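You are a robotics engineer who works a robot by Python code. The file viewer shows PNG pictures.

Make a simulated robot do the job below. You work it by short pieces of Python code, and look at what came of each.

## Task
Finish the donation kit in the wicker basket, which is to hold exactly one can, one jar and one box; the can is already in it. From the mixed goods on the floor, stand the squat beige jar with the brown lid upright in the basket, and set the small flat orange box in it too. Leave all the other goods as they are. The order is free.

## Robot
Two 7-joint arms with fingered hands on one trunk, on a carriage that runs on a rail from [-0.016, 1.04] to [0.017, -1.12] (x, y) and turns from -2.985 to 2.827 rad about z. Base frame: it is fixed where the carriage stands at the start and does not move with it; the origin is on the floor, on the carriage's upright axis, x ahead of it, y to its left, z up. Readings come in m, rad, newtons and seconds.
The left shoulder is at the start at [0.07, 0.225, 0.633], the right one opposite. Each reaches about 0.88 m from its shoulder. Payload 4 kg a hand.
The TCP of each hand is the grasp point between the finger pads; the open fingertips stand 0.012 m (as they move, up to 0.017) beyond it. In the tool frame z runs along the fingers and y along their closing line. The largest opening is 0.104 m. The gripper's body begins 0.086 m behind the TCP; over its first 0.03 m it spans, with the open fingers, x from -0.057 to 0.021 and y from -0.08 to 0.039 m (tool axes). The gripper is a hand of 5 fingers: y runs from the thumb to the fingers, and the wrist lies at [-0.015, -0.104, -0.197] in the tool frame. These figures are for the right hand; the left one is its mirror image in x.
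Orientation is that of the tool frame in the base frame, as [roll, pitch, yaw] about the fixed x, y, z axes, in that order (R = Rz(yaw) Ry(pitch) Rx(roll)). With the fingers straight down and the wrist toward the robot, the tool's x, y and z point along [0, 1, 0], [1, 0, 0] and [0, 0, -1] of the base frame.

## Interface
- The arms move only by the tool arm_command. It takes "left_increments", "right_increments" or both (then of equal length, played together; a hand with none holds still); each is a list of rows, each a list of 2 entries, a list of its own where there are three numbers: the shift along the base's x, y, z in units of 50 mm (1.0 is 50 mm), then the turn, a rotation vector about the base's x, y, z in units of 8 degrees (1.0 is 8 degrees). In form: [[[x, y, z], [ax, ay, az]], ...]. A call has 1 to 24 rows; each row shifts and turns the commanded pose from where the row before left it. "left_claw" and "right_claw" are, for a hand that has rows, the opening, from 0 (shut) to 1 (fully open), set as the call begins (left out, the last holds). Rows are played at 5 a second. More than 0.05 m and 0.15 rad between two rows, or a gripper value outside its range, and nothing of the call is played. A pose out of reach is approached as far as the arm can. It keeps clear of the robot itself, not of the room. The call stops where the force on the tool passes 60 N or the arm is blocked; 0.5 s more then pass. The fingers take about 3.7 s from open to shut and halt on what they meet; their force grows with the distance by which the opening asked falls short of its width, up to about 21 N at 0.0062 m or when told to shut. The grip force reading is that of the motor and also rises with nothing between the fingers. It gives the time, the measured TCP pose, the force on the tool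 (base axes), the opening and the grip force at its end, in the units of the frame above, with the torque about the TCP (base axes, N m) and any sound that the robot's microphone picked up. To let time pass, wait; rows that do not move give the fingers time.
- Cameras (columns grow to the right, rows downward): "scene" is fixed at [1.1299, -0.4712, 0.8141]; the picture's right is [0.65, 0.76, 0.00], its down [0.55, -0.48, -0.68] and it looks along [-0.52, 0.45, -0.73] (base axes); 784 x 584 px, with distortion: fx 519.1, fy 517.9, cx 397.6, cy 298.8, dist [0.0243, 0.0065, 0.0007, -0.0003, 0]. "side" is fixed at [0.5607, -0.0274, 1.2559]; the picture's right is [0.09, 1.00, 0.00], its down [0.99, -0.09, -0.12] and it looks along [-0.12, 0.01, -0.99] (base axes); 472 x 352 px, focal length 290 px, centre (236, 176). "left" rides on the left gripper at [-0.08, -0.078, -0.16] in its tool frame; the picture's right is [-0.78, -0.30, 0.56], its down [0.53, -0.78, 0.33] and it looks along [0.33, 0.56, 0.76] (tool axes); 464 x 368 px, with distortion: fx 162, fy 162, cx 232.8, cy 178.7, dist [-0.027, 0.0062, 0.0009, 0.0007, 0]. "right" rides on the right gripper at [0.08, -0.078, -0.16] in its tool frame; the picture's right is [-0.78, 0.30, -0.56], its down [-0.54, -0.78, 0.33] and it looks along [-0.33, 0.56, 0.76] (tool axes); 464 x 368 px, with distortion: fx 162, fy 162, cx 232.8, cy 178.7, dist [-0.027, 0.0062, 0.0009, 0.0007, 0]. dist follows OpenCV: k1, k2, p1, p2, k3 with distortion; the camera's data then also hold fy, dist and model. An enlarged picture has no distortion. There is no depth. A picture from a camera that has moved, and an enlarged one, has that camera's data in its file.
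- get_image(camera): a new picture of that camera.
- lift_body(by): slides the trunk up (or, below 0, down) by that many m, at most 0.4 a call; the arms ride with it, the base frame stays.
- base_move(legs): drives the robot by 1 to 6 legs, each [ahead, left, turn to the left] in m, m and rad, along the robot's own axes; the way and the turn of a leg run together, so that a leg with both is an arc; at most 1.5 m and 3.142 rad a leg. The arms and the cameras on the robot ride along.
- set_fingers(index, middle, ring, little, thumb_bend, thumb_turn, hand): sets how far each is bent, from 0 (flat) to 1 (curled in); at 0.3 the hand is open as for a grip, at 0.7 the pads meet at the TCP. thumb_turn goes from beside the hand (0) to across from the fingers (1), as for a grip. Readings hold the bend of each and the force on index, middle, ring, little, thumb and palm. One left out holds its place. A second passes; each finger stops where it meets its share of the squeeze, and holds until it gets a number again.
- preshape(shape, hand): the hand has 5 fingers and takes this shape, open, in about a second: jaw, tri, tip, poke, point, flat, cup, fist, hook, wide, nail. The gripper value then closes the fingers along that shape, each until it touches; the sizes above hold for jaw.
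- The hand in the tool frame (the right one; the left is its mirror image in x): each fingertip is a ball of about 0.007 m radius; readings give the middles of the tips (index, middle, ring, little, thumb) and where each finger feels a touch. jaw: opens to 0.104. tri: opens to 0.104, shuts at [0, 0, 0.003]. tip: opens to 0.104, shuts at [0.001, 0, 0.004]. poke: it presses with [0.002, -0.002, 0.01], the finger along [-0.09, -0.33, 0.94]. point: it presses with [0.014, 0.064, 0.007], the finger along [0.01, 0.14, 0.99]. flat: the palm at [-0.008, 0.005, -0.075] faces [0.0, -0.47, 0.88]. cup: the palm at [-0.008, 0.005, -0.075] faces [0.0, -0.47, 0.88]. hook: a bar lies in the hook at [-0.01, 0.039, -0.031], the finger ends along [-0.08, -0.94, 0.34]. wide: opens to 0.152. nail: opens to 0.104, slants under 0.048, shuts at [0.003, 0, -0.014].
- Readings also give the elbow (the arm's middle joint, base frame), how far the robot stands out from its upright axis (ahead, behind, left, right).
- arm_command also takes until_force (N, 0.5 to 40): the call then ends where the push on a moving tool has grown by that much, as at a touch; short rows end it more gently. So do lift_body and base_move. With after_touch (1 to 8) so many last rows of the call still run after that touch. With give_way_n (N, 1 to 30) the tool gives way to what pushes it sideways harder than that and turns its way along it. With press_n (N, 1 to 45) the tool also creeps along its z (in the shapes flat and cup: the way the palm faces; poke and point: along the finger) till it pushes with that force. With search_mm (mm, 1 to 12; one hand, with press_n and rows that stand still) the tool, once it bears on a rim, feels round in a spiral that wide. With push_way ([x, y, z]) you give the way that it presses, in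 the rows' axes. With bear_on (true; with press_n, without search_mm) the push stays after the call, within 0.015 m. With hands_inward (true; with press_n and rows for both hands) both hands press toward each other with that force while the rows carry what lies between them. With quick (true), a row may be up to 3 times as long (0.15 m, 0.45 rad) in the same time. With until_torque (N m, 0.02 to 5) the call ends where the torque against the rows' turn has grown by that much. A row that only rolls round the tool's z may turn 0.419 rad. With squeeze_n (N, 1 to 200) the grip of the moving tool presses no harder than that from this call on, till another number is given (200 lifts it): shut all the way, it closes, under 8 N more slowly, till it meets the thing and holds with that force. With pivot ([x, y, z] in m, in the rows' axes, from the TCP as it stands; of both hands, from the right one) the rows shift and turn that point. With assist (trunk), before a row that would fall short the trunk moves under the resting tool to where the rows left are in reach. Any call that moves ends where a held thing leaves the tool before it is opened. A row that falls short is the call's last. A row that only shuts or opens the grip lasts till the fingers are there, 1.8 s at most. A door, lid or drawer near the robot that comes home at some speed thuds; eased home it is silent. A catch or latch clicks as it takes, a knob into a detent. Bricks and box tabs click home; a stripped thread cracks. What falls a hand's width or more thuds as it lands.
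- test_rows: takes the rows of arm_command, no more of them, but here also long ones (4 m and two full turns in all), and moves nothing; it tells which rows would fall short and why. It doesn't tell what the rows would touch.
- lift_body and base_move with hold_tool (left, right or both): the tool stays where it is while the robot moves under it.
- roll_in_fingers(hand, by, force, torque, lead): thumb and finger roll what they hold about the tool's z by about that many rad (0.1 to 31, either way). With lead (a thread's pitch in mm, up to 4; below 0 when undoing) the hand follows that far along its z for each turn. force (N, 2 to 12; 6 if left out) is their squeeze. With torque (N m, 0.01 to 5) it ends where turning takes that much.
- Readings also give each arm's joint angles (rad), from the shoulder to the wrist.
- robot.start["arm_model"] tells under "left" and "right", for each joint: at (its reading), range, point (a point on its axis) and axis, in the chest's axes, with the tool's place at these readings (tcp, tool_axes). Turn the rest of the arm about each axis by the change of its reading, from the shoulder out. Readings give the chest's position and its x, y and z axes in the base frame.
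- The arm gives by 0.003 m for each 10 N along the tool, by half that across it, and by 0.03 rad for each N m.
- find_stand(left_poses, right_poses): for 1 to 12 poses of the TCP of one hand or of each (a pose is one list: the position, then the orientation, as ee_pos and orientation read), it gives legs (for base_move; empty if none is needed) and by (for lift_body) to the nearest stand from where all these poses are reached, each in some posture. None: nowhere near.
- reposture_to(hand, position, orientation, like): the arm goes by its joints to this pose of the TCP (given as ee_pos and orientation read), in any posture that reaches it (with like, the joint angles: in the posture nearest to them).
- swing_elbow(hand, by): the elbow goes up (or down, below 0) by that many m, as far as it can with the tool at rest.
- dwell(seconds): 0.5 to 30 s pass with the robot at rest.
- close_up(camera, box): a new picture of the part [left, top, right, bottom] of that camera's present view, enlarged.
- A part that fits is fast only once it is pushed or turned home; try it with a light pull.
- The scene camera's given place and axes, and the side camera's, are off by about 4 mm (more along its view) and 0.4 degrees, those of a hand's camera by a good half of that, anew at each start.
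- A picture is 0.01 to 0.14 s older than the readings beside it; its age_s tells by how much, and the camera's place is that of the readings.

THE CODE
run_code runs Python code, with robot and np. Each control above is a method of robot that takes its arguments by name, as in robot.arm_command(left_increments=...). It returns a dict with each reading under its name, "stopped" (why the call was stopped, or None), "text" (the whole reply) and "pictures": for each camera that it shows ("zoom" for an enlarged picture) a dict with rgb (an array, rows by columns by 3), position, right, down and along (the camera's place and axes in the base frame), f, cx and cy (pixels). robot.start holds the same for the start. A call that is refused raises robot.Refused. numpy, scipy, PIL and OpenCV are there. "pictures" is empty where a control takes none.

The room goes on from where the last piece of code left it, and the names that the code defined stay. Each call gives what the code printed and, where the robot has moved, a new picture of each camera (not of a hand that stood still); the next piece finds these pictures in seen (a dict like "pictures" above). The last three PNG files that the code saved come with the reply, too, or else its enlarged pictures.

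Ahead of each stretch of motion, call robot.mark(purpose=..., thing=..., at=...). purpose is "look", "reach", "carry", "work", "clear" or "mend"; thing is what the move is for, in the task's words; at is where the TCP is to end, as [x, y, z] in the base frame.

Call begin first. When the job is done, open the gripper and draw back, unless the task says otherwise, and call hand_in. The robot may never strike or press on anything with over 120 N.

Request:
begin()

```text
The code runs in /workdir/runs/start0.
clock: 0.0
left_ee_pos: [0.5726, 0.5651, 0.3277]
left_orientation: [-3.141, 0.001, 1.571]
left_force: [0.3, 0.6, 0.4]
left_wrist_torque: [0.01, 0.03, -0.01]
left_width: 0.1038
left_gripper_force: 0.2
left_shape: jaw
left_bend: [0.3, 0.3, 0.3, 0.3, 0.3, 0.97]
left_finger forces: [0.0, 0.0, 0.1, 0.1, 0.1, 0.0]
left_fingertips: [[-0.0057, 0.058, 0.0032], [0.0106, 0.0595, 0.0035], [0.0279, 0.0601, 0.0002], [0.0423, 0.0568, -0.0183], [-0.0002, -0.0589, 0.0021]]
left_joint angles: [0.478, 0.653, 0.356, 1.326, 0.675, -1.431, -0.433]
left_elbow: [0.2093, 0.4385, 0.4026]
right_ee_pos: [0.5338, -0.3202, 0.3206]
right_orientation: [-3.141, -0.001, 1.569]
right_force: [0.0, 0.1, -0.4]
right_wrist_torque: [-0.04, -0.01, -0.01]
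right_width: 0.1038
right_gripper_force: 0.1
right_shape: jaw
right_bend: [0.3, 0.3, 0.3, 0.3, 0.3, 0.97]
right_finger forces: [0.0, 0.0, 0.0, 0.1, 0.0, 0.0]
right_fingertips: [[0.006, 0.0582, 0.0037], [-0.0106, 0.0589, 0.0045], [-0.0281, 0.0591, 0.0002], [-0.0423, 0.0572, -0.0193], [-0.0004, -0.0592, 0.0019]]
right_joint angles: [0.272, 0.738, -0.182, 1.991, 0.59, -1.421, 0.412]
right_elbow: [0.1564, -0.4491, 0.3942]
trunk travel left (down, up): [-0.128, 0.812]
robot x, y, heading: [-0.0008, -0.0013, -0.001]
stands out: [0.649, 0.228, 1.262, 1.342]
chest position: [-0.0009, -0.0005, 0.6331]
chest axes: [[1.0, 0.0, 0.0], [0.0, 1.0, 0.0], [0.0, 0.0, 1.0]]
at 0 s; pictures: scene, right, left, side
```

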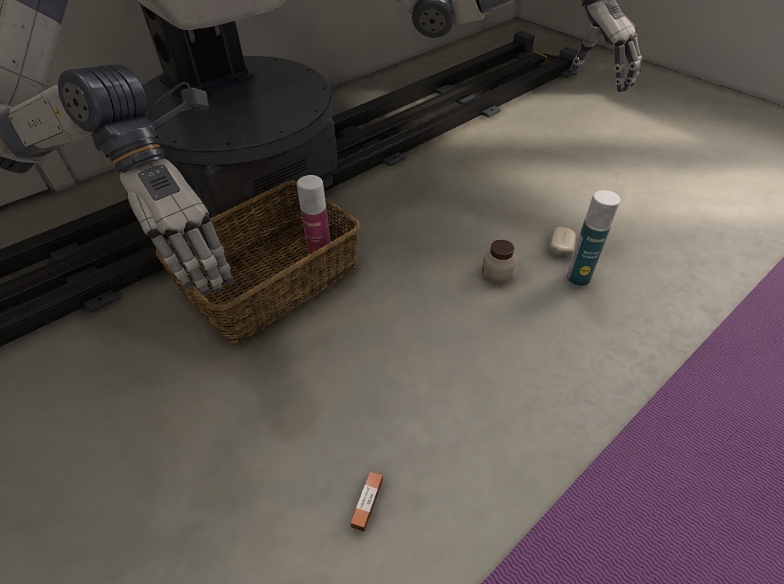

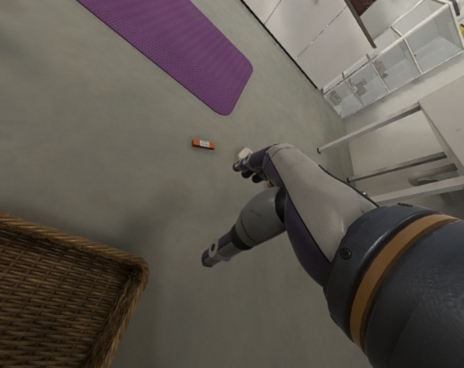

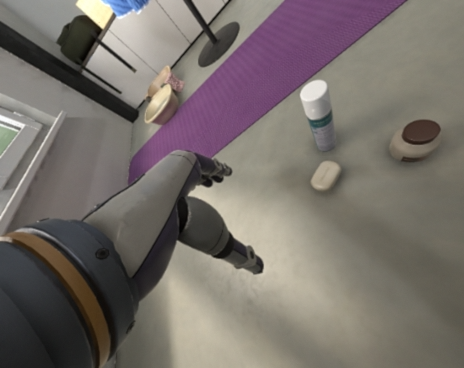

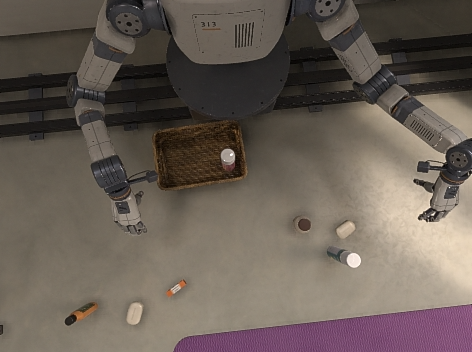

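```python
import numpy as np, cv2
from PIL import Image
print(robot.start.keys())
print(robot.start['arm_model'])
for k,p in robot.start['pictures'].items():
    print(k,{a:(b if a!='rgb' else b.shape) for a,b in p.items()})
Z={}
def zoom(cam,box,name):
    r=robot.close_up(camera=cam,box=box)
    p=r['pictures']['zoom']; Z[name]=p
    Image.fromarray(p['rgb']).save(name+'.png')
    print(name,{a:(b if a!='rgb' else b.shape) for a,b in p.items()})
    return p
zoom('side',[40,250,200,350],'s_goods')
zoom('scene',[320,460,420,540],'c_box')
zoom('scene',[450,220,550,300],'c_jar')
```

```text
dict_keys(['stopped', 'text', 'clock', 'left_ee_pos', 'left_orientation', 'left_force', 'left_wrist_torque', 'left_width', 'left_gripper_force', 'left_shape', 'left_bend', 'left_finger forces', 'left_fingertips', 'left_joint angles', 'left_elbow', 'right_ee_pos', 'right_orientation', 'right_force', 'right_wrist_torque', 'right_width', 'right_gripper_force', 'right_shape', 'right_bend', 'right_finger forces', 'right_fingertips', 'right_joint angles', 'right_elbow', 'trunk travel left (down, up)', 'robot x, y, heading', 'stands out', 'chest position', 'chest axes', 'pictures', 'arm_model'])
{'left': {'at': [0.47752, 0.65188, 0.3564, 1.32697, 0.67527, -1.43152, -0.43302], 'range': [[-1.15192, 2.96706], [-0.40143, 2.56563], [-2.56563, 2.56563], [0.03491, 2.51327], [-2.86234, 2.86234], [-2.00713, 2.00713], [-3.00197, 3.00197]], 'point': [[0.07, 0.155, 0.0], [0.07, 0.225, 0.0], [0.1073, 0.2869, -0.072], [0.2089, 0.4368, -0.2276], [0.2945, 0.4898, -0.2003], [0.4689, 0.5803, -0.1067], [0.502, 0.5803, -0.1507]], 'axis': [[0.0, -1.0, 0.0], [0.8881, 0.0, 0.4596], [-0.3654, -0.6067, 0.706], [0.5712, -0.7449, -0.3446], [-0.8015, -0.4157, -0.43], [0.3352, -0.9076, 0.2527], [-0.6018, 0.0001, 0.7986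]], 'slides': [False, False, False, False, False, False, False], 'tcp': [0.5734, 0.5653, -0.304], 'tool_axes': [[0.0, 1.0, -0.0002], [1.0, 0.0, 0.0], [0.0, -0.0002, -1.0]]}, 'right': {'at': [0.27157, 0.73758, -0.18099, 1.99107, 0.58992, -1.42017, 0.4119], 'range': [[-1.15192, 2.96706], [-0.40143, 2.56563], [-2.56563, 2.56563], [0.03491, 2.51327], [-2.86234, 2.86234], [-2.00713, 2.00713], [-3.00197, 3.00197]], 'point': [[0.07, -0.155, 0.0], [0.07, -0.225, 0.0], [0.0902, -0.2936, -0.0727], [0.1571, -0.451, -0.2395], [0.252, -0.4216, -0.2077], [0.4291, -0.3355, -0.1152], [0.4622, -0.3355, -0.1591]], 'axis': [[0.0, -1.0, 0.0], [-0.9634, 0.0, -0.2682], [0.1985, -0.6725, -0.713], [-0.004, -0.728, 0.6856], [0.8139, 0.396, 0.4252], [0.32, -0.9163, 0.241], [0.6017, 0.0, -0.7988]], 'slides': [False, False, False, False, False, False, False], 'tcp': [0.5335, -0.3205, -0.3125], 'tool_axes': [[-0.0002, 1.0, -0.0001], [1.0, 0.0002, -0.0002], [-0.0002, -0.0001, -1.0]]}}
scene {'position': array([ 1.1299, -0.4712,  0.8141]), 'right': array([0.6541, 0.7564, 0.    ]), 'down': array([ 0.5523, -0.4776, -0.6833]), 'along': array([-0.5168,  0.4469, -0.7302]), 'f': 519.1, 'cx': 397.6, 'cy': 298.8, 'fy': 517.9, 'dist': array([ 0.0243,  0.0065,  0.0007, -0.0003,  0.    ]), 'model': 'radial', 'age_s': 0.11, 'rgb': (584, 784, 3)}
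right {'position': array([ 0.4568, -0.2411,  0.4799]), 'right': array([ 0.2957, -0.7764,  0.5566]), 'down': array([-0.7769, -0.5345, -0.3327]), 'along': array([ 0.5558, -0.3341, -0.7612]), 'f': 162.0, 'cx': 232.8, 'cy': 178.7, 'fy': 162.0, 'dist': array([-0.027 ,  0.0062,  0.0009,  0.0007,  0.    ]), 'model': 'radial', 'age_s': 0.083, 'rgb': (368, 464, 3)}
left {'position': array([0.4942, 0.4847, 0.4882]), 'right': array([-0.295 , -0.7762, -0.5573]), 'down': array([-0.7767,  0.5345, -0.3333]), 'along': array([ 0.5565,  0.3345, -0.7606]), 'f': 162.0, 'cx': 232.8, 'cy': 178.7, 'fy': 162.0, 'dist': array([-0.027 ,  0.0062,  0.0009,  0.0007,  0.    ]), 'model': 'radial', 'age_s': 0.103, 'rgb': (368, 464, 3)}
side {'position': array([ 0.5607, -0.0274,  1.2559]), 'right': array([0.0884, 0.9961, 0.    ]), 'down': array([ 0.9883, -0.0877, -0.1248]), 'along': array([-0.1243,  0.011 , -0.9922]), 'f': 289.6, 'cx': 236.0, 'cy': 176.0, 'age_s': 0.09, 'rgb': (352, 472, 3)}
s_goods {'position': array([ 0.5607, -0.0274,  1.2559]), 'right': array([0.0884, 0.9961, 0.    ]), 'down': array([ 0.9883, -0.0877, -0.1248]), 'along': array([-0.1243,  0.011 , -0.9922]), 'f': 854.4, 'cx': 578.2, 'cy': -167.2, 'age_s': 0.09, 'rgb': (352, 472, 3)}
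c_box {'position': array([ 1.1299, -0.4712,  0.8141]), 'right': array([0.6541, 0.7564, 0.    ]), 'down': array([ 0.5523, -0.4776, -0.6833]), 'along': array([-0.5168,  0.4469, -0.7302]), 'f': 3829.2, 'cx': 594.7, 'cy': -1187.3, 'age_s': 0.11, 'rgb': (585, 784, 3)}
c_jar {'position': array([ 1.1299, -0.4712,  0.8141]), 'right': array([0.6541, 0.7564, 0.    ]), 'down': array([ 0.5523, -0.4776, -0.6833]), 'along': array([-0.5168,  0.4469, -0.7302]), 'f': 3786.1, 'cx': -353.6, 'cy': 575.7, 'age_s': 0.11, 'rgb': (585, 784, 3)}
at 0 s; pictures: s_goods.png, c_box.png, c_jar.png
```

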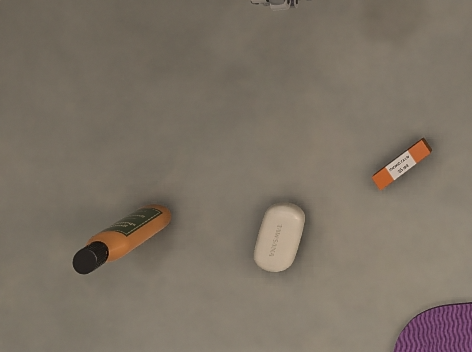

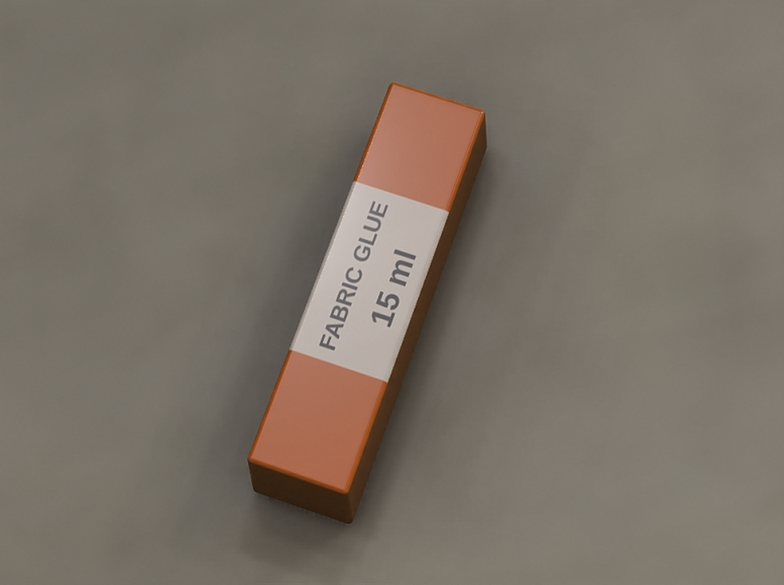

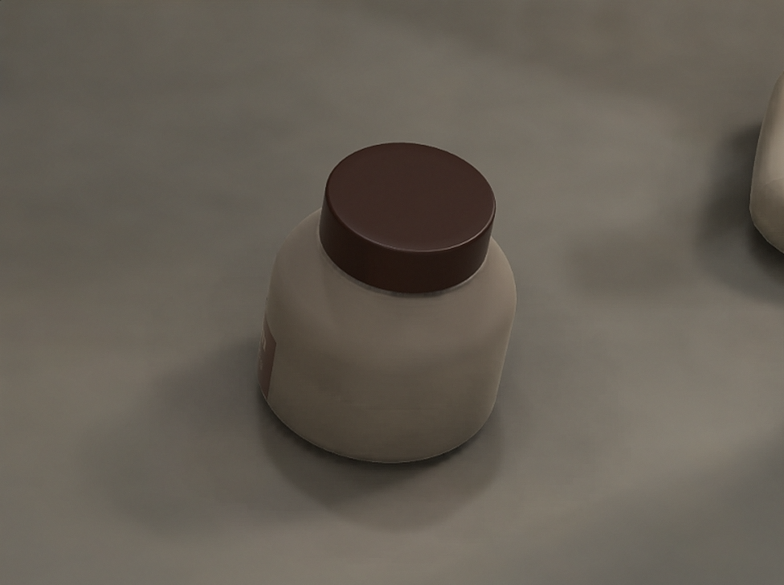

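```python
zoom('side',[275,200,365,280],'s_jar')
zoom('side',[140,110,260,200],'s_bask')
zoom('scene',[140,160,380,350],'c_bask')
```

```text
s_jar {'position': array([ 0.5607, -0.0274,  1.2559]), 'right': array([0.0884, 0.9961, 0.    ]), 'down': array([ 0.9883, -0.0877, -0.1248]), 'along': array([-0.1243,  0.011 , -0.9922]), 'f': 1274.4, 'cx': -133.6, 'cy': -105.6, 'age_s': 0.09, 'rgb': (352, 472, 3)}
s_bask {'position': array([ 0.5607, -0.0274,  1.2559]), 'right': array([0.0884, 0.9961, 0.    ]), 'down': array([ 0.9883, -0.0877, -0.1248]), 'along': array([-0.1243,  0.011 , -0.9922]), 'f': 1132.8, 'cx': 376.8, 'cy': 258.1, 'age_s': 0.09, 'rgb': (352, 472, 3)}
c_bask {'position': array([ 1.1299, -0.4712,  0.8141]), 'right': array([0.6541, 0.7564, 0.    ]), 'down': array([ 0.5523, -0.4776, -0.6833]), 'along': array([-0.5168,  0.4469, -0.7302]), 'f': 1595.8, 'cx': 812.2, 'cy': 427.0, 'age_s': 0.11, 'rgb': (585, 784, 3)}
at 0 s; pictures: s_jar.png, s_bask.png, c_bask.png
```

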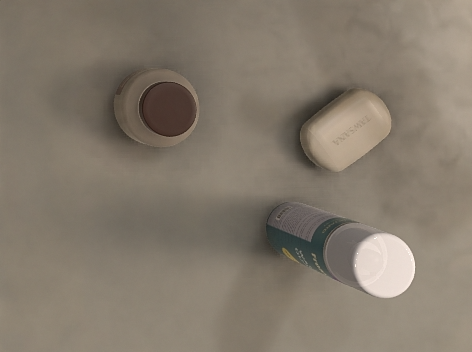

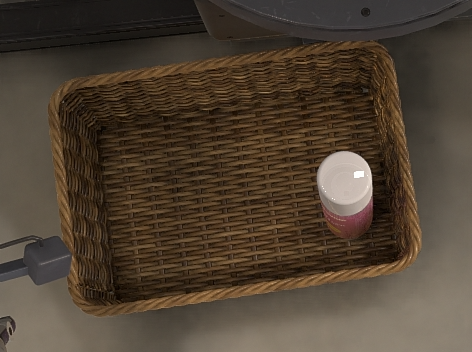

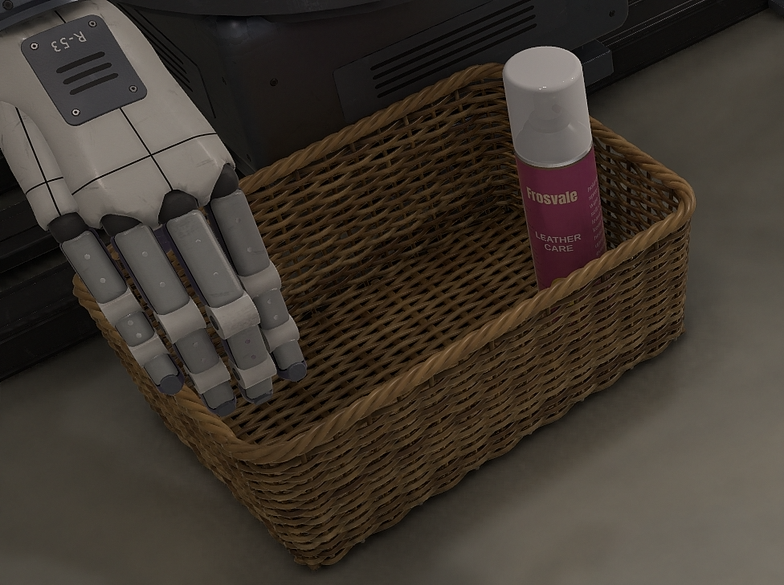

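```python
zoom('left',[375,105,455,175],'l_jar')
zoom('right',[175,122,235,167],'r_box')
zoom('side',[152,270,202,308],'s_box')
```

```text
l_jar {'position': array([0.4942, 0.4847, 0.4882]), 'right': array([-0.295 , -0.7762, -0.5573]), 'down': array([-0.7767,  0.5345, -0.3333]), 'along': array([ 0.5565,  0.3345, -0.7606]), 'f': 837.5, 'cx': -731.7, 'cy': 393.8, 'age_s': 0.103, 'rgb': (374, 464, 3)}
r_box {'position': array([ 0.4568, -0.2411,  0.4799]), 'right': array([ 0.2957, -0.7764,  0.5566]), 'down': array([-0.7769, -0.5345, -0.3327]), 'along': array([ 0.5558, -0.3341, -0.7612]), 'f': 1243.7, 'cx': 447.0, 'cy': 451.0, 'age_s': 0.083, 'rgb': (374, 464, 3)}
s_box {'position': array([ 0.5607, -0.0274,  1.2559]), 'right': array([0.0884, 0.9961, 0.    ]), 'down': array([ 0.9883, -0.0877, -0.1248]), 'along': array([-0.1243,  0.011 , -0.9922]), 'f': 2683.0, 'cx': 782.5, 'cy': -870.7, 'age_s': 0.09, 'rgb': (352, 472, 3)}
at 0 s; pictures: l_jar.png, r_box.png, s_box.png
```

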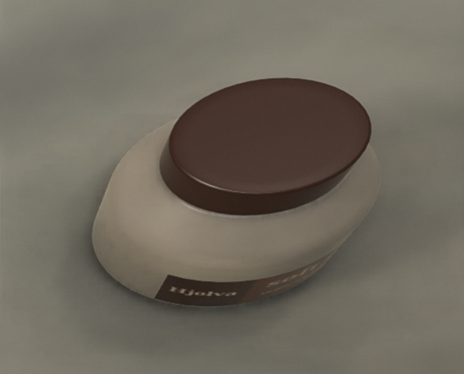

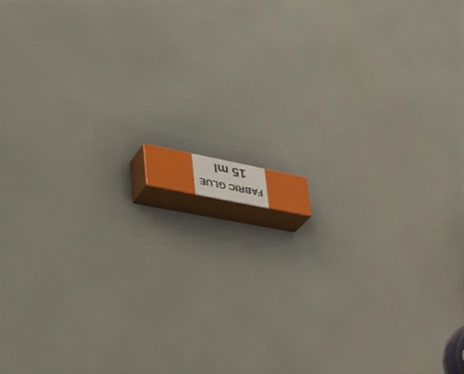

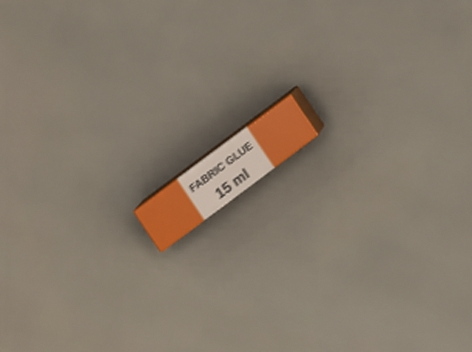

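```python
zoom('side',[0,280,100,352],'s_edge')
zoom('side',[283,209,323,239],'s_jar2')
zoom('right',[180,80,380,230],'r_edge')
```

```text
s_edge {'position': array([ 0.5607, -0.0274,  1.2559]), 'right': array([0.0884, 0.9961, 0.    ]), 'down': array([ 0.9883, -0.0877, -0.1248]), 'along': array([-0.1243,  0.011 , -0.9922]), 'f': 1367.1, 'cx': 1113.9, 'cy': -478.7, 'age_s': 0.09, 'rgb': (352, 472, 3)}
s_jar2 {'position': array([ 0.5607, -0.0274,  1.2559]), 'right': array([0.0884, 0.9961, 0.    ]), 'down': array([ 0.9883, -0.0877, -0.1248]), 'along': array([-0.1243,  0.011 , -0.9922]), 'f': 3398.5, 'cx': -550.1, 'cy': -387.2, 'age_s': 0.09, 'rgb': (352, 472, 3)}
r_edge {'position': array([ 0.4568, -0.2411,  0.4799]), 'right': array([ 0.2957, -0.7764,  0.5566]), 'down': array([-0.7769, -0.5345, -0.3327]), 'along': array([ 0.5558, -0.3341, -0.7612]), 'f': 368.1, 'cx': 121.6, 'cy': 242.6, 'age_s': 0.083, 'rgb': (374, 464, 3)}
at 0 s; pictures: s_edge.png, s_jar2.png, r_edge.png
```

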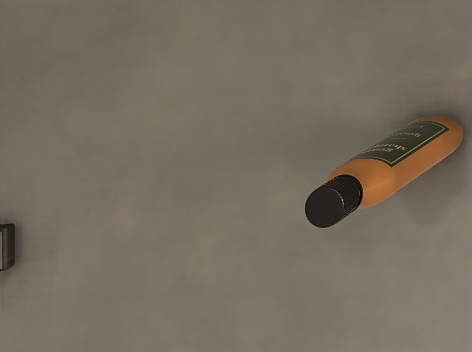

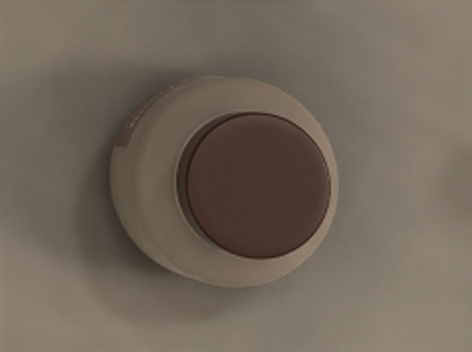

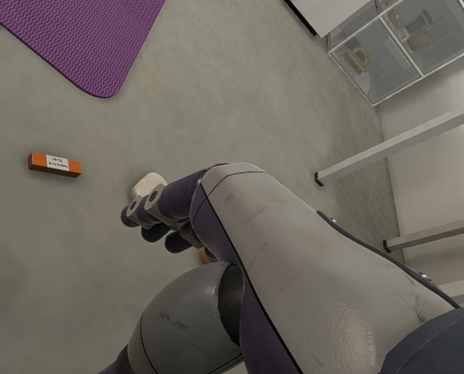

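```python
def ray(p,u,v):
    if 'dist' in p:
        K=np.array([[p['f'],0,p['cx']],[0,p.get('fy',p['f']),p['cy']],[0,0,1.]])
        x,y=cv2.undistortPoints(np.array([[[u,v]]],float),K,np.array(p['dist']))[0,0]
    else:
        x=(u-p['cx'])/p['f']; y=(v-p['cy'])/p.get('fy',p['f'])
    d=x*np.array(p['right'])+y*np.array(p['down'])+np.array(p['along'])
    return np.array(p['position']),d/np.linalg.norm(d)
def onz(p,u,v,z):
    o,d=ray(p,u,v); return o+d*(z-o[2])/d[2]
def tri(*obs):
    A=np.zeros((3,3));b=np.zeros(3);R=[]
    for p,u,v in obs:
        o,d=ray(p,u,v);M=np.eye(3)-np.outer(d,d);A+=M;b+=M@o;R.append((o,M))
    X=np.linalg.solve(A,b)
    return X.round(4),[round(float(np.linalg.norm(M@(X-o))),4) for o,M in R]
def proj(p,X):
    X=np.atleast_2d(X)-p['position']
    c=np.stack([X@p['right'],X@p['down'],X@p['along']],1)
    K=np.array([[p['f'],0,p['cx']],[0,p.get('fy',p['f']),p['cy']],[0,0,1.]])
    return cv2.projectPoints(c,np.zeros(3),np.zeros(3),K,np.array(p.get('dist',np.zeros(5))))[0][:,0]
np.set_printoptions(precision=4,suppress=True)
c,s,r=Z['c_box'],Z['s_box'],Z['r_box']
# top corners
for a,b,d in [((392,83),(291,93),(146,185)),((485,112),(318,133),(143,144)),((349,492),(161,252),(308,177)),((248,459),(135,211),(311,216))]:
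    print(tri((c,*a),(s,*b),(r,*d)), onz(c,*a,.017),onz(s,*b,.017),onz(r,*d,.017))
print('bottom', onz(c,352,523,0),onz(c,255,491,0),onz(c,487,147,0),onz(r,133,202,0),onz(r,294,232,0),onz(s,297,85,0))
print('jar lid',tri((Z['c_jar'],410,196),(Z['s_jar2'],259,186),(Z['l_jar'],270,135)))
print('can top',tri((Z['c_bask'],543,68),(Z['s_bask'],344,177)))
cb,sb=Z['c_bask'],Z['s_bask']
print('rim',tri((cb,688,195),(sb,410,258)),tri((cb,255,455),(sb,80,305)),tri((cb,490,70),(sb,383,50)))
for u,v in [(58,95),(383,48),(412,260),(80,305)]: print(onz(sb,u,v,.12))
for u,v in [(101,128),(372,92),(398,262),(118,300)]: print(onz(sb,u,v,.008))
S=robot.start['pictures']
print('teal can top',tri((S['scene'],606,197),(Z['s_jar'],384,265)),'soap',onz(Z['s_jar'],346,130,.02))
print('soap2',onz(Z['s_goods'],280,238,.02),'bottle',onz(Z['s_goods'],155,218,0))
```

```text
(array([ 0.8203, -0.2643,  0.0171]), [0.0027, 0.0065, 0.0054]) [ 0.8232 -0.2643  0.017 ] [ 0.8169 -0.2699  0.017 ] [ 0.8218 -0.259   0.017 ]
(array([ 0.8386, -0.2534,  0.0174]), [0.0029, 0.0066, 0.0053]) [ 0.8415 -0.2531  0.017 ] [ 0.8351 -0.2591  0.017 ] [ 0.8403 -0.2481  0.017 ]
(array([ 0.8826, -0.3257,  0.0182]), [0.0026, 0.0065, 0.005]) [ 0.8849 -0.325   0.017 ] [ 0.8795 -0.3316  0.017 ] [ 0.885  -0.3211  0.017 ]
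(array([ 0.8642, -0.3366,  0.0171]), [0.0021, 0.0062, 0.0053]) [ 0.8663 -0.3365  0.017 ] [ 0.8611 -0.342   0.017 ] [ 0.8655 -0.3315  0.017 ]
bottom [ 0.8849 -0.3252  0.    ] [ 0.8668 -0.3364  0.    ] [ 0.8417 -0.2533  0.    ] [ 0.8227 -0.259   0.    ] [ 0.8652 -0.331   0.    ] [ 0.8172 -0.2703  0.    ]
jar lid (array([0.6354, 0.2478, 0.0745]), [0.0048, 0.0031, 0.0025])
can top (array([ 0.3554, -0.0361,  0.2222]), [0.0042, 0.0042])
rim (array([0.425 , 0.0214, 0.1304]), [0.0041, 0.0041]) (array([ 0.4416, -0.3119,  0.1226]), [0.0041, 0.0041]) (array([0.203 , 0.0104, 0.1211]), [0.0004, 0.0004])
[ 0.2209 -0.3267  0.12  ]
[0.2007 0.011  0.12  ]
[0.4235 0.0204 0.12  ]
[ 0.4394 -0.3162  0.12  ]
[ 0.2298 -0.31    0.008 ]
[ 0.2153 -0.0022  0.008 ]
[0.4108 0.0095 0.008 ]
[ 0.4256 -0.3026  0.008 ]
teal can top (array([0.7643, 0.3689, 0.2171]), [0.0033, 0.0033]) soap [0.6723 0.4226 0.02  ]
soap2 [ 0.9293 -0.472   0.02  ] bottle [ 0.8931 -0.6526  0.    ]
at 0 s; pictures: none, as the robot has not moved
```

```python
from scipy.spatial.transform import Rotation as Rot
def draw_circ(name,circs,out):
    p=Z[name] if isinstance(name,str) else name
    im=p['rgb'].copy()
    t=np.linspace(0,2*np.pi,90)
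    for (x,y,z,rr) in circs:
        P=proj(p,np.stack([x+rr*np.cos(t),y+rr*np.sin(t),z+0*t],1))
        cv2.polylines(im,[np.round(P*8).astype(np.int32)],True,(0,255,0),1,cv2.LINE_AA,3)
    Image.fromarray(im).save(out)
for h in (0.07,0.075,0.08): print(h,onz(Z['c_jar'],410,196,h),onz(Z['s_jar2'],259,186,h),onz(Z['l_jar'],270,135,h))
H=0.078
x,y,_=onz(Z['c_jar'],410,196,H)
draw_circ('c_jar',[(x,y,H,.0247),(x,y,H-.017,.0247),(x,y,.002,.035),(x,y,.044,.0365)],'o1.png')
R0=np.array([[0,1,0],[1,0,0],[0,0,-1.]])
def Rt(yaw,tilt=0,roll=0):
    # yaw deg about z; tilt>0: fingers lean forward (away from wrist)
    return Rot.from_euler('z',yaw,degrees=True).as_matrix()@Rot.from_euler('y',-tilt,degrees=True).as_matrix()@Rot.from_euler('x',roll,degrees=True).as_matrix()@R0
def pose(p,R): return [float(a) for a in p]+[float(a) for a in Rot.from_matrix(R).as_euler('xyz')]
print(np.degrees(np.arctan2(.0435,.0723)))
print(robot.find_stand(right_poses=[pose([.853,-.293,.014],Rt(31))])['text'])
print(robot.find_stand(left_poses=[pose([.635,.248,.035],Rt(0))])['text'])
print(robot.find_stand(left_poses=[pose([.635,.248,.035],Rt(-20)),pose([.32,-.16,.04],Rt(-60))])['text'])
print(robot.find_stand(right_poses=[pose([.853,-.293,.014],Rt(31)),pose([.33,-.24,.03],Rt(60))])['text'])
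print(robot.find_stand(right_poses=[pose([.635,.248,.035],Rt(40)),pose([.32,-.16,.04],Rt(40))])['text'])
zoom('scene',[100,30,400,260],'c_car'); zoom('side',[130,10,330,160],'s_car')
```

```text
0.07 [0.6348 0.2568 0.07  ] [0.6349 0.2457 0.07  ] [0.6343 0.245  0.07  ]
0.075 [0.6381 0.2519 0.075 ] [0.6346 0.2446 0.075 ] [0.6326 0.2478 0.075 ]
0.08 [0.6414 0.247  0.08  ] [0.6343 0.2434 0.08  ] [0.631  0.2507 0.08  ]
31.033629399280215
legs: [[0.0044, -0.2848, 0.0], [0.0, 0.0, 1.047]]
by: -0.1
legs: [[0.0, 0.0, -0.262]]
by: -0.1
legs: [[0.0, 0.0, -0.262]]
by: -0.1
legs: [[0.0044, -0.2848, 0.0], [0.0, 0.0, 1.047]]
by: -0.1
legs: [[-0.0023, 0.15, 0.0], [0.0, 0.0, 0.524]]
by: -0.1
c_car {'position': array([ 1.1299, -0.4712,  0.8141]), 'right': array([0.6541, 0.7564, 0.    ]), 'down': array([ 0.5523, -0.4776, -0.6833]), 'along': array([-0.5168,  0.4469, -0.7302]), 'f': 1324.4, 'cx': 764.9, 'cy': 683.3, 'age_s': 0.11, 'rgb': (585, 784, 3)}
s_car {'position': array([ 0.5607, -0.0274,  1.2559]), 'right': array([0.0884, 0.9961, 0.    ]), 'down': array([ 0.9883, -0.0877, -0.1248]), 'along': array([-0.1243,  0.011 , -0.9922]), 'f': 679.7, 'cx': 250.1, 'cy': 389.5, 'age_s': 0.09, 'rgb': (352, 472, 3)}
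at 0 s; pictures: scene, side, o1.png, c_car.png, s_car.png
```

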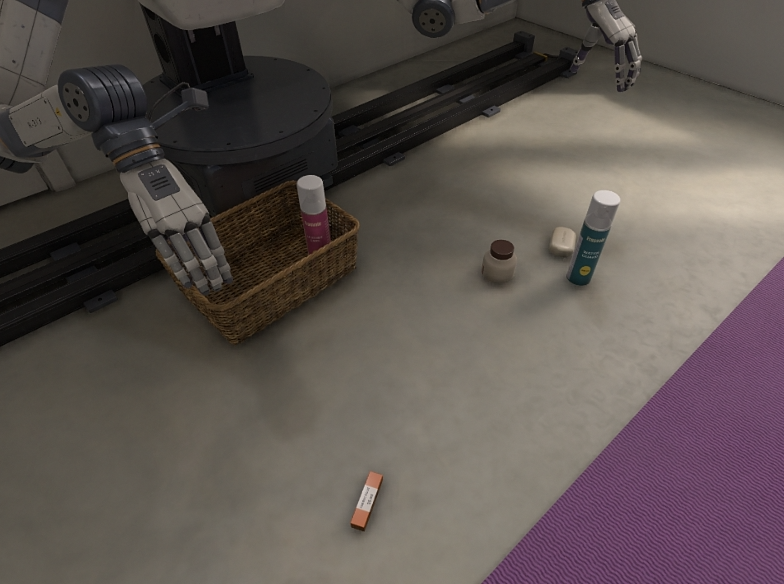

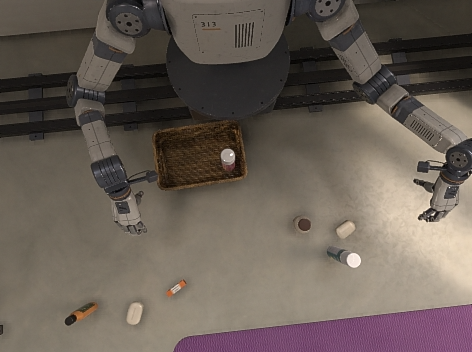

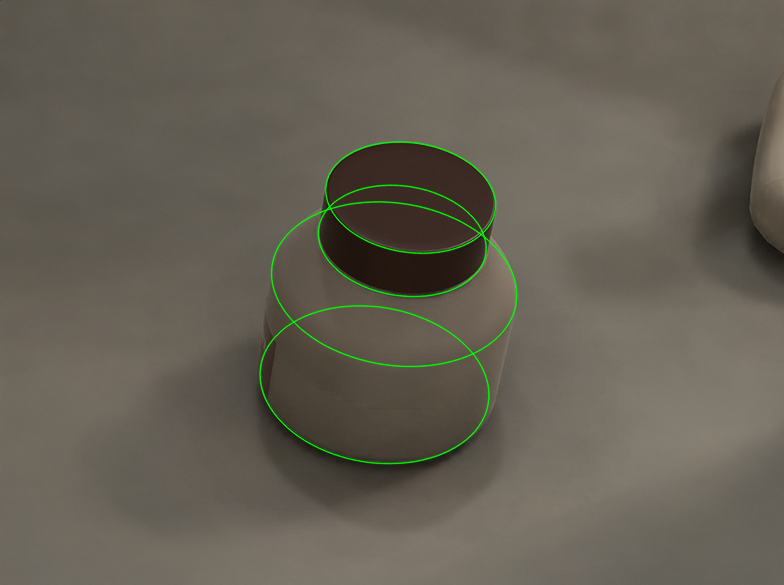

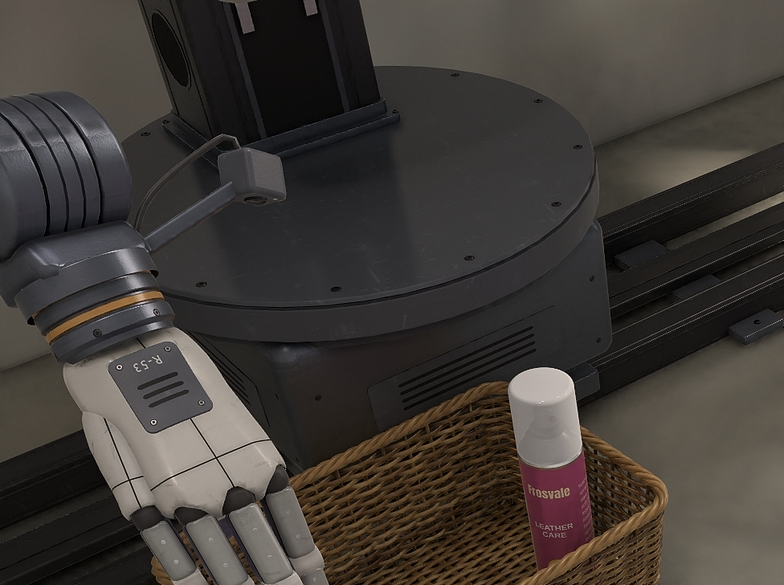

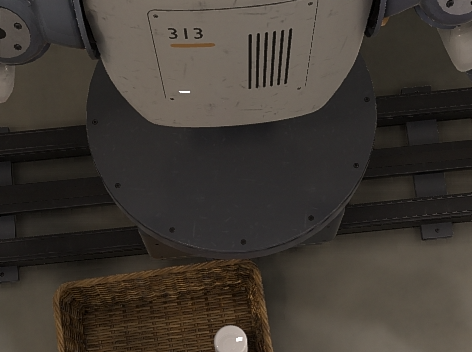

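```python
cc,sc=Z['c_car'],Z['s_car']
for a,b in [((470,258),(243,241)),((336,289),(171,229)),((556,204),(311,217))]:
    print(tri((cc,*a),(sc,*b)))
for z in (.24,.26,.28):
    print(z,onz(sc,87,120,z),onz(sc,377,110,z),onz(sc,240,251,z))
print('corner',tri((cc,280,350),(sc,148,254)),tri((cc,600,225),(sc,335,236)))
zoom('scene',[270,100,370,200],'c_car2'); zoom('side',[170,85,290,140],'s_car2');zoom('scene',[130,130,270,250],'c_car3')
```

```text
(array([ 0.2102, -0.0032,  0.2569]), [0.0045, 0.0045])
(array([ 0.1818, -0.1107,  0.2574]), [0.0047, 0.0047])
(array([0.1813, 0.1032, 0.2571]), [0.004, 0.004])
0.24 [-0.0184 -0.2357  0.24  ] [0.0055 0.2242 0.24  ] [ 0.2171 -0.0126  0.24  ]
0.26 [-0.007  -0.2316  0.26  ] [0.0164 0.2193 0.26  ] [ 0.2239 -0.0129  0.26  ]
0.28 [ 0.0044 -0.2275  0.28  ] [0.0274 0.2143 0.28  ] [ 0.2306 -0.0132  0.28  ]
corner (array([ 0.2022, -0.1627,  0.2314]), [0.0078, 0.0078]) (array([0.2041, 0.1367, 0.2349]), [0.0004, 0.0004])
c_car2 {'position': array([ 1.1299, -0.4712,  0.8141]), 'right': array([0.6541, 0.7564, 0.    ]), 'down': array([ 0.5523, -0.4776, -0.6833]), 'along': array([-0.5168,  0.4469, -0.7302]), 'f': 3039.4, 'cx': 845.0, 'cy': 1163.2, 'age_s': 0.11, 'rgb': (585, 784, 3)}
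s_car2 {'position': array([ 0.5607, -0.0274,  1.2559]), 'right': array([0.0884, 0.9961, 0.    ]), 'down': array([ 0.9883, -0.0877, -0.1248]), 'along': array([-0.1243,  0.011 , -0.9922]), 'f': 1139.3, 'cx': 259.6, 'cy': 425.8, 'age_s': 0.09, 'rgb': (352, 472, 3)}
c_car3 {'position': array([ 1.1299, -0.4712,  0.8141]), 'right': array([0.6541, 0.7564, 0.    ]), 'down': array([ 0.5523, -0.4776, -0.6833]), 'along': array([-0.5168,  0.4469, -0.7302]), 'f': 2531.9, 'cx': 1349.6, 'cy': 822.1, 'age_s': 0.11, 'rgb': (585, 784, 3)}
at 0 s; pictures: c_car2.png, s_car2.png, c_car3.png
```

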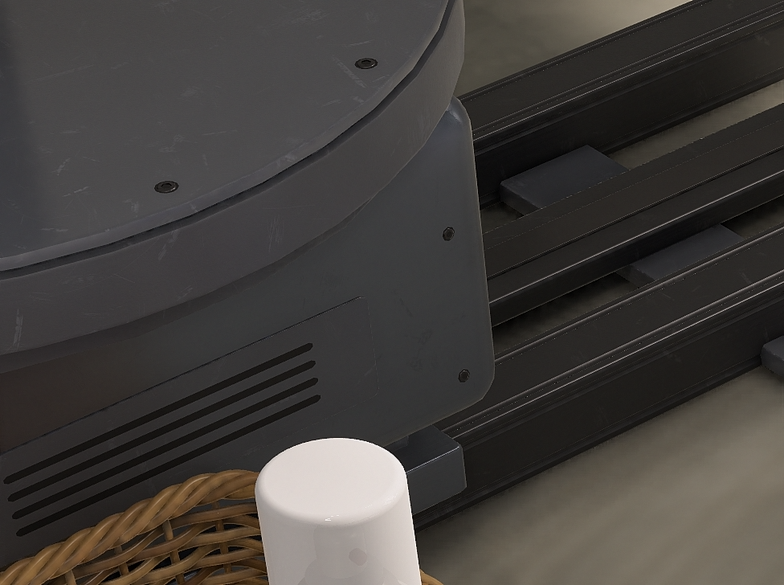

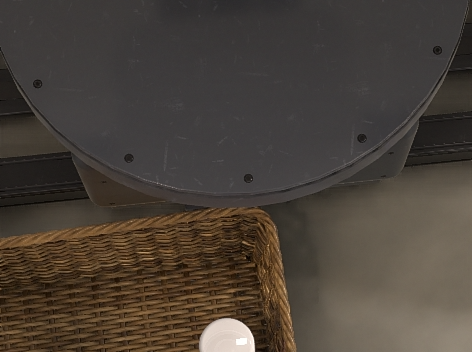

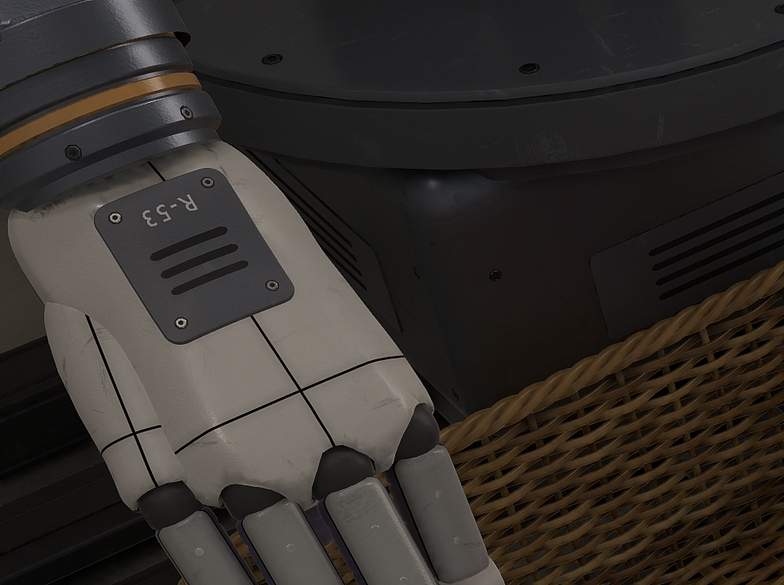

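```python
print('wall',onz(S['side'],5,37,0),onz(S['side'],90,28,0),onz(S['side'],370,4,0),onz(S['scene'],516,19,0),onz(S['scene'],400,66,0),onz(S['scene'],60,191,0),onz(S['scene'],5,207,0),onz(S['scene'],780,110,0))
AM=robot.start['arm_model']
def fk(h,q):
    m=AM[h];T=np.eye(4);P=[];A=[]
    for i in range(7):
        p=np.array(m['point'][i]);a=np.array(m['axis'][i]);a=a/np.linalg.norm(a)
        P.append(T[:3,:3]@p+T[:3,3]);A.append(T[:3,:3]@a)
        Ri=Rot.from_rotvec(a*(q[i]-m['at'][i])).as_matrix()
        Ti=np.eye(4);Ti[:3,:3]=Ri;Ti[:3,3]=p-Ri@p;T=T@Ti
    return T[:3,:3]@np.array(m['tcp'])+T[:3,3],T[:3,:3]@np.array(m['tool_axes']).T,np.array(P),np.array(A)
def Rz(a): return Rot.from_euler('z',a).as_matrix()
def ik(h,q,p,R,st,it=60):
    # st=(x,y,heading,chest z)
    B=Rz(st[2]);o=np.array([st[0],st[1],st[3]])
    pc=B.T@(np.array(p)-o);Rc=B.T@R;q=np.array(q,float);rg=np.array(AM[h]['range'])
    for k in range(it):
        t,Rr,P,A=fk(h,q)
        e=np.r_[pc-t,0.3*Rot.from_matrix(Rc@Rr.T).as_rotvec()]
        if np.linalg.norm(e)<1e-4:break
        J=np.r_[np.cross(A,t-P).T,0.3*A.T]
        e2=e*min(1,0.03/np.linalg.norm(e))
        q=np.clip(q+J.T@np.linalg.solve(J@J.T+1e-4*np.eye(6),e2),rg[:,0]+.03,rg[:,1]-.03)
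    t,Rr,P,A=fk(h,q)
    return q,np.linalg.norm(e),P@B.T+o
r=robot.test_rows(left_increments=[[[1.25,-6.3,-3],[0,0,-2]],[[0,0,-2.9],[0,0,0]]])
print(r)
zoom('scene',[0,100,200,260],'c_wall');zoom('side',[0,0,200,140],'s_wall');zoom('scene',[300,0,620,160],'c_wall2')
```

```text
wall [-0.3407 -1.0262  0.    ] [-0.351  -0.6312  0.    ] [-0.3563  0.6894  0.    ] [-0.3577  1.4848 -0.    ] [-0.3301  0.8031  0.    ] [-0.3209 -0.3891  0.    ] [-0.336  -0.5142  0.    ] [ 0.725   1.4852 -0.    ]
{'stopped': None, 'text': 'every row is in reach\nleft fingertips at the last pose, as now bent (base frame): [[0.69, 0.229, 0.031], [0.696, 0.245, 0.03], [0.701, 0.261, 0.034], [0.703, 0.276, 0.053], [0.579, 0.267, 0.032]]', 'every row is in reach': '', 'left fingertips at the last pose, as now bent (base frame)': [[0.69, 0.229, 0.031], [0.696, 0.245, 0.03], [0.701, 0.261, 0.034], [0.703, 0.276, 0.053], [0.579, 0.267, 0.032]], 'pictures': {}}
c_wall {'position': array([ 1.1299, -0.4712,  0.8141]), 'right': array([0.6541, 0.7564, 0.    ]), 'down': array([ 0.5523, -0.4776, -0.6833]), 'along': array([-0.5168,  0.4469, -0.7302]), 'f': 1903.8, 'cx': 1468.6, 'cy': 725.8, 'age_s': 0.11, 'rgb': (585, 784, 3)}
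s_wall {'position': array([ 0.5607, -0.0274,  1.2559]), 'right': array([0.0884, 0.9961, 0.    ]), 'down': array([ 0.9883, -0.0877, -0.1248]), 'along': array([-0.1243,  0.011 , -0.9922]), 'f': 683.6, 'cx': 557.0, 'cy': 415.4, 'age_s': 0.09, 'rgb': (352, 472, 3)}
c_wall2 {'position': array([ 1.1299, -0.4712,  0.8141]), 'right': array([0.6541, 0.7564, 0.    ]), 'down': array([ 0.5523, -0.4776, -0.6833]), 'along': array([-0.5168,  0.4469, -0.7302]), 'f': 1278.1, 'cx': 239.5, 'cy': 735.4, 'age_s': 0.11, 'rgb': (585, 784, 3)}
at 0 s; pictures: scene, side, c_wall.png, s_wall.png, c_wall2.png
```

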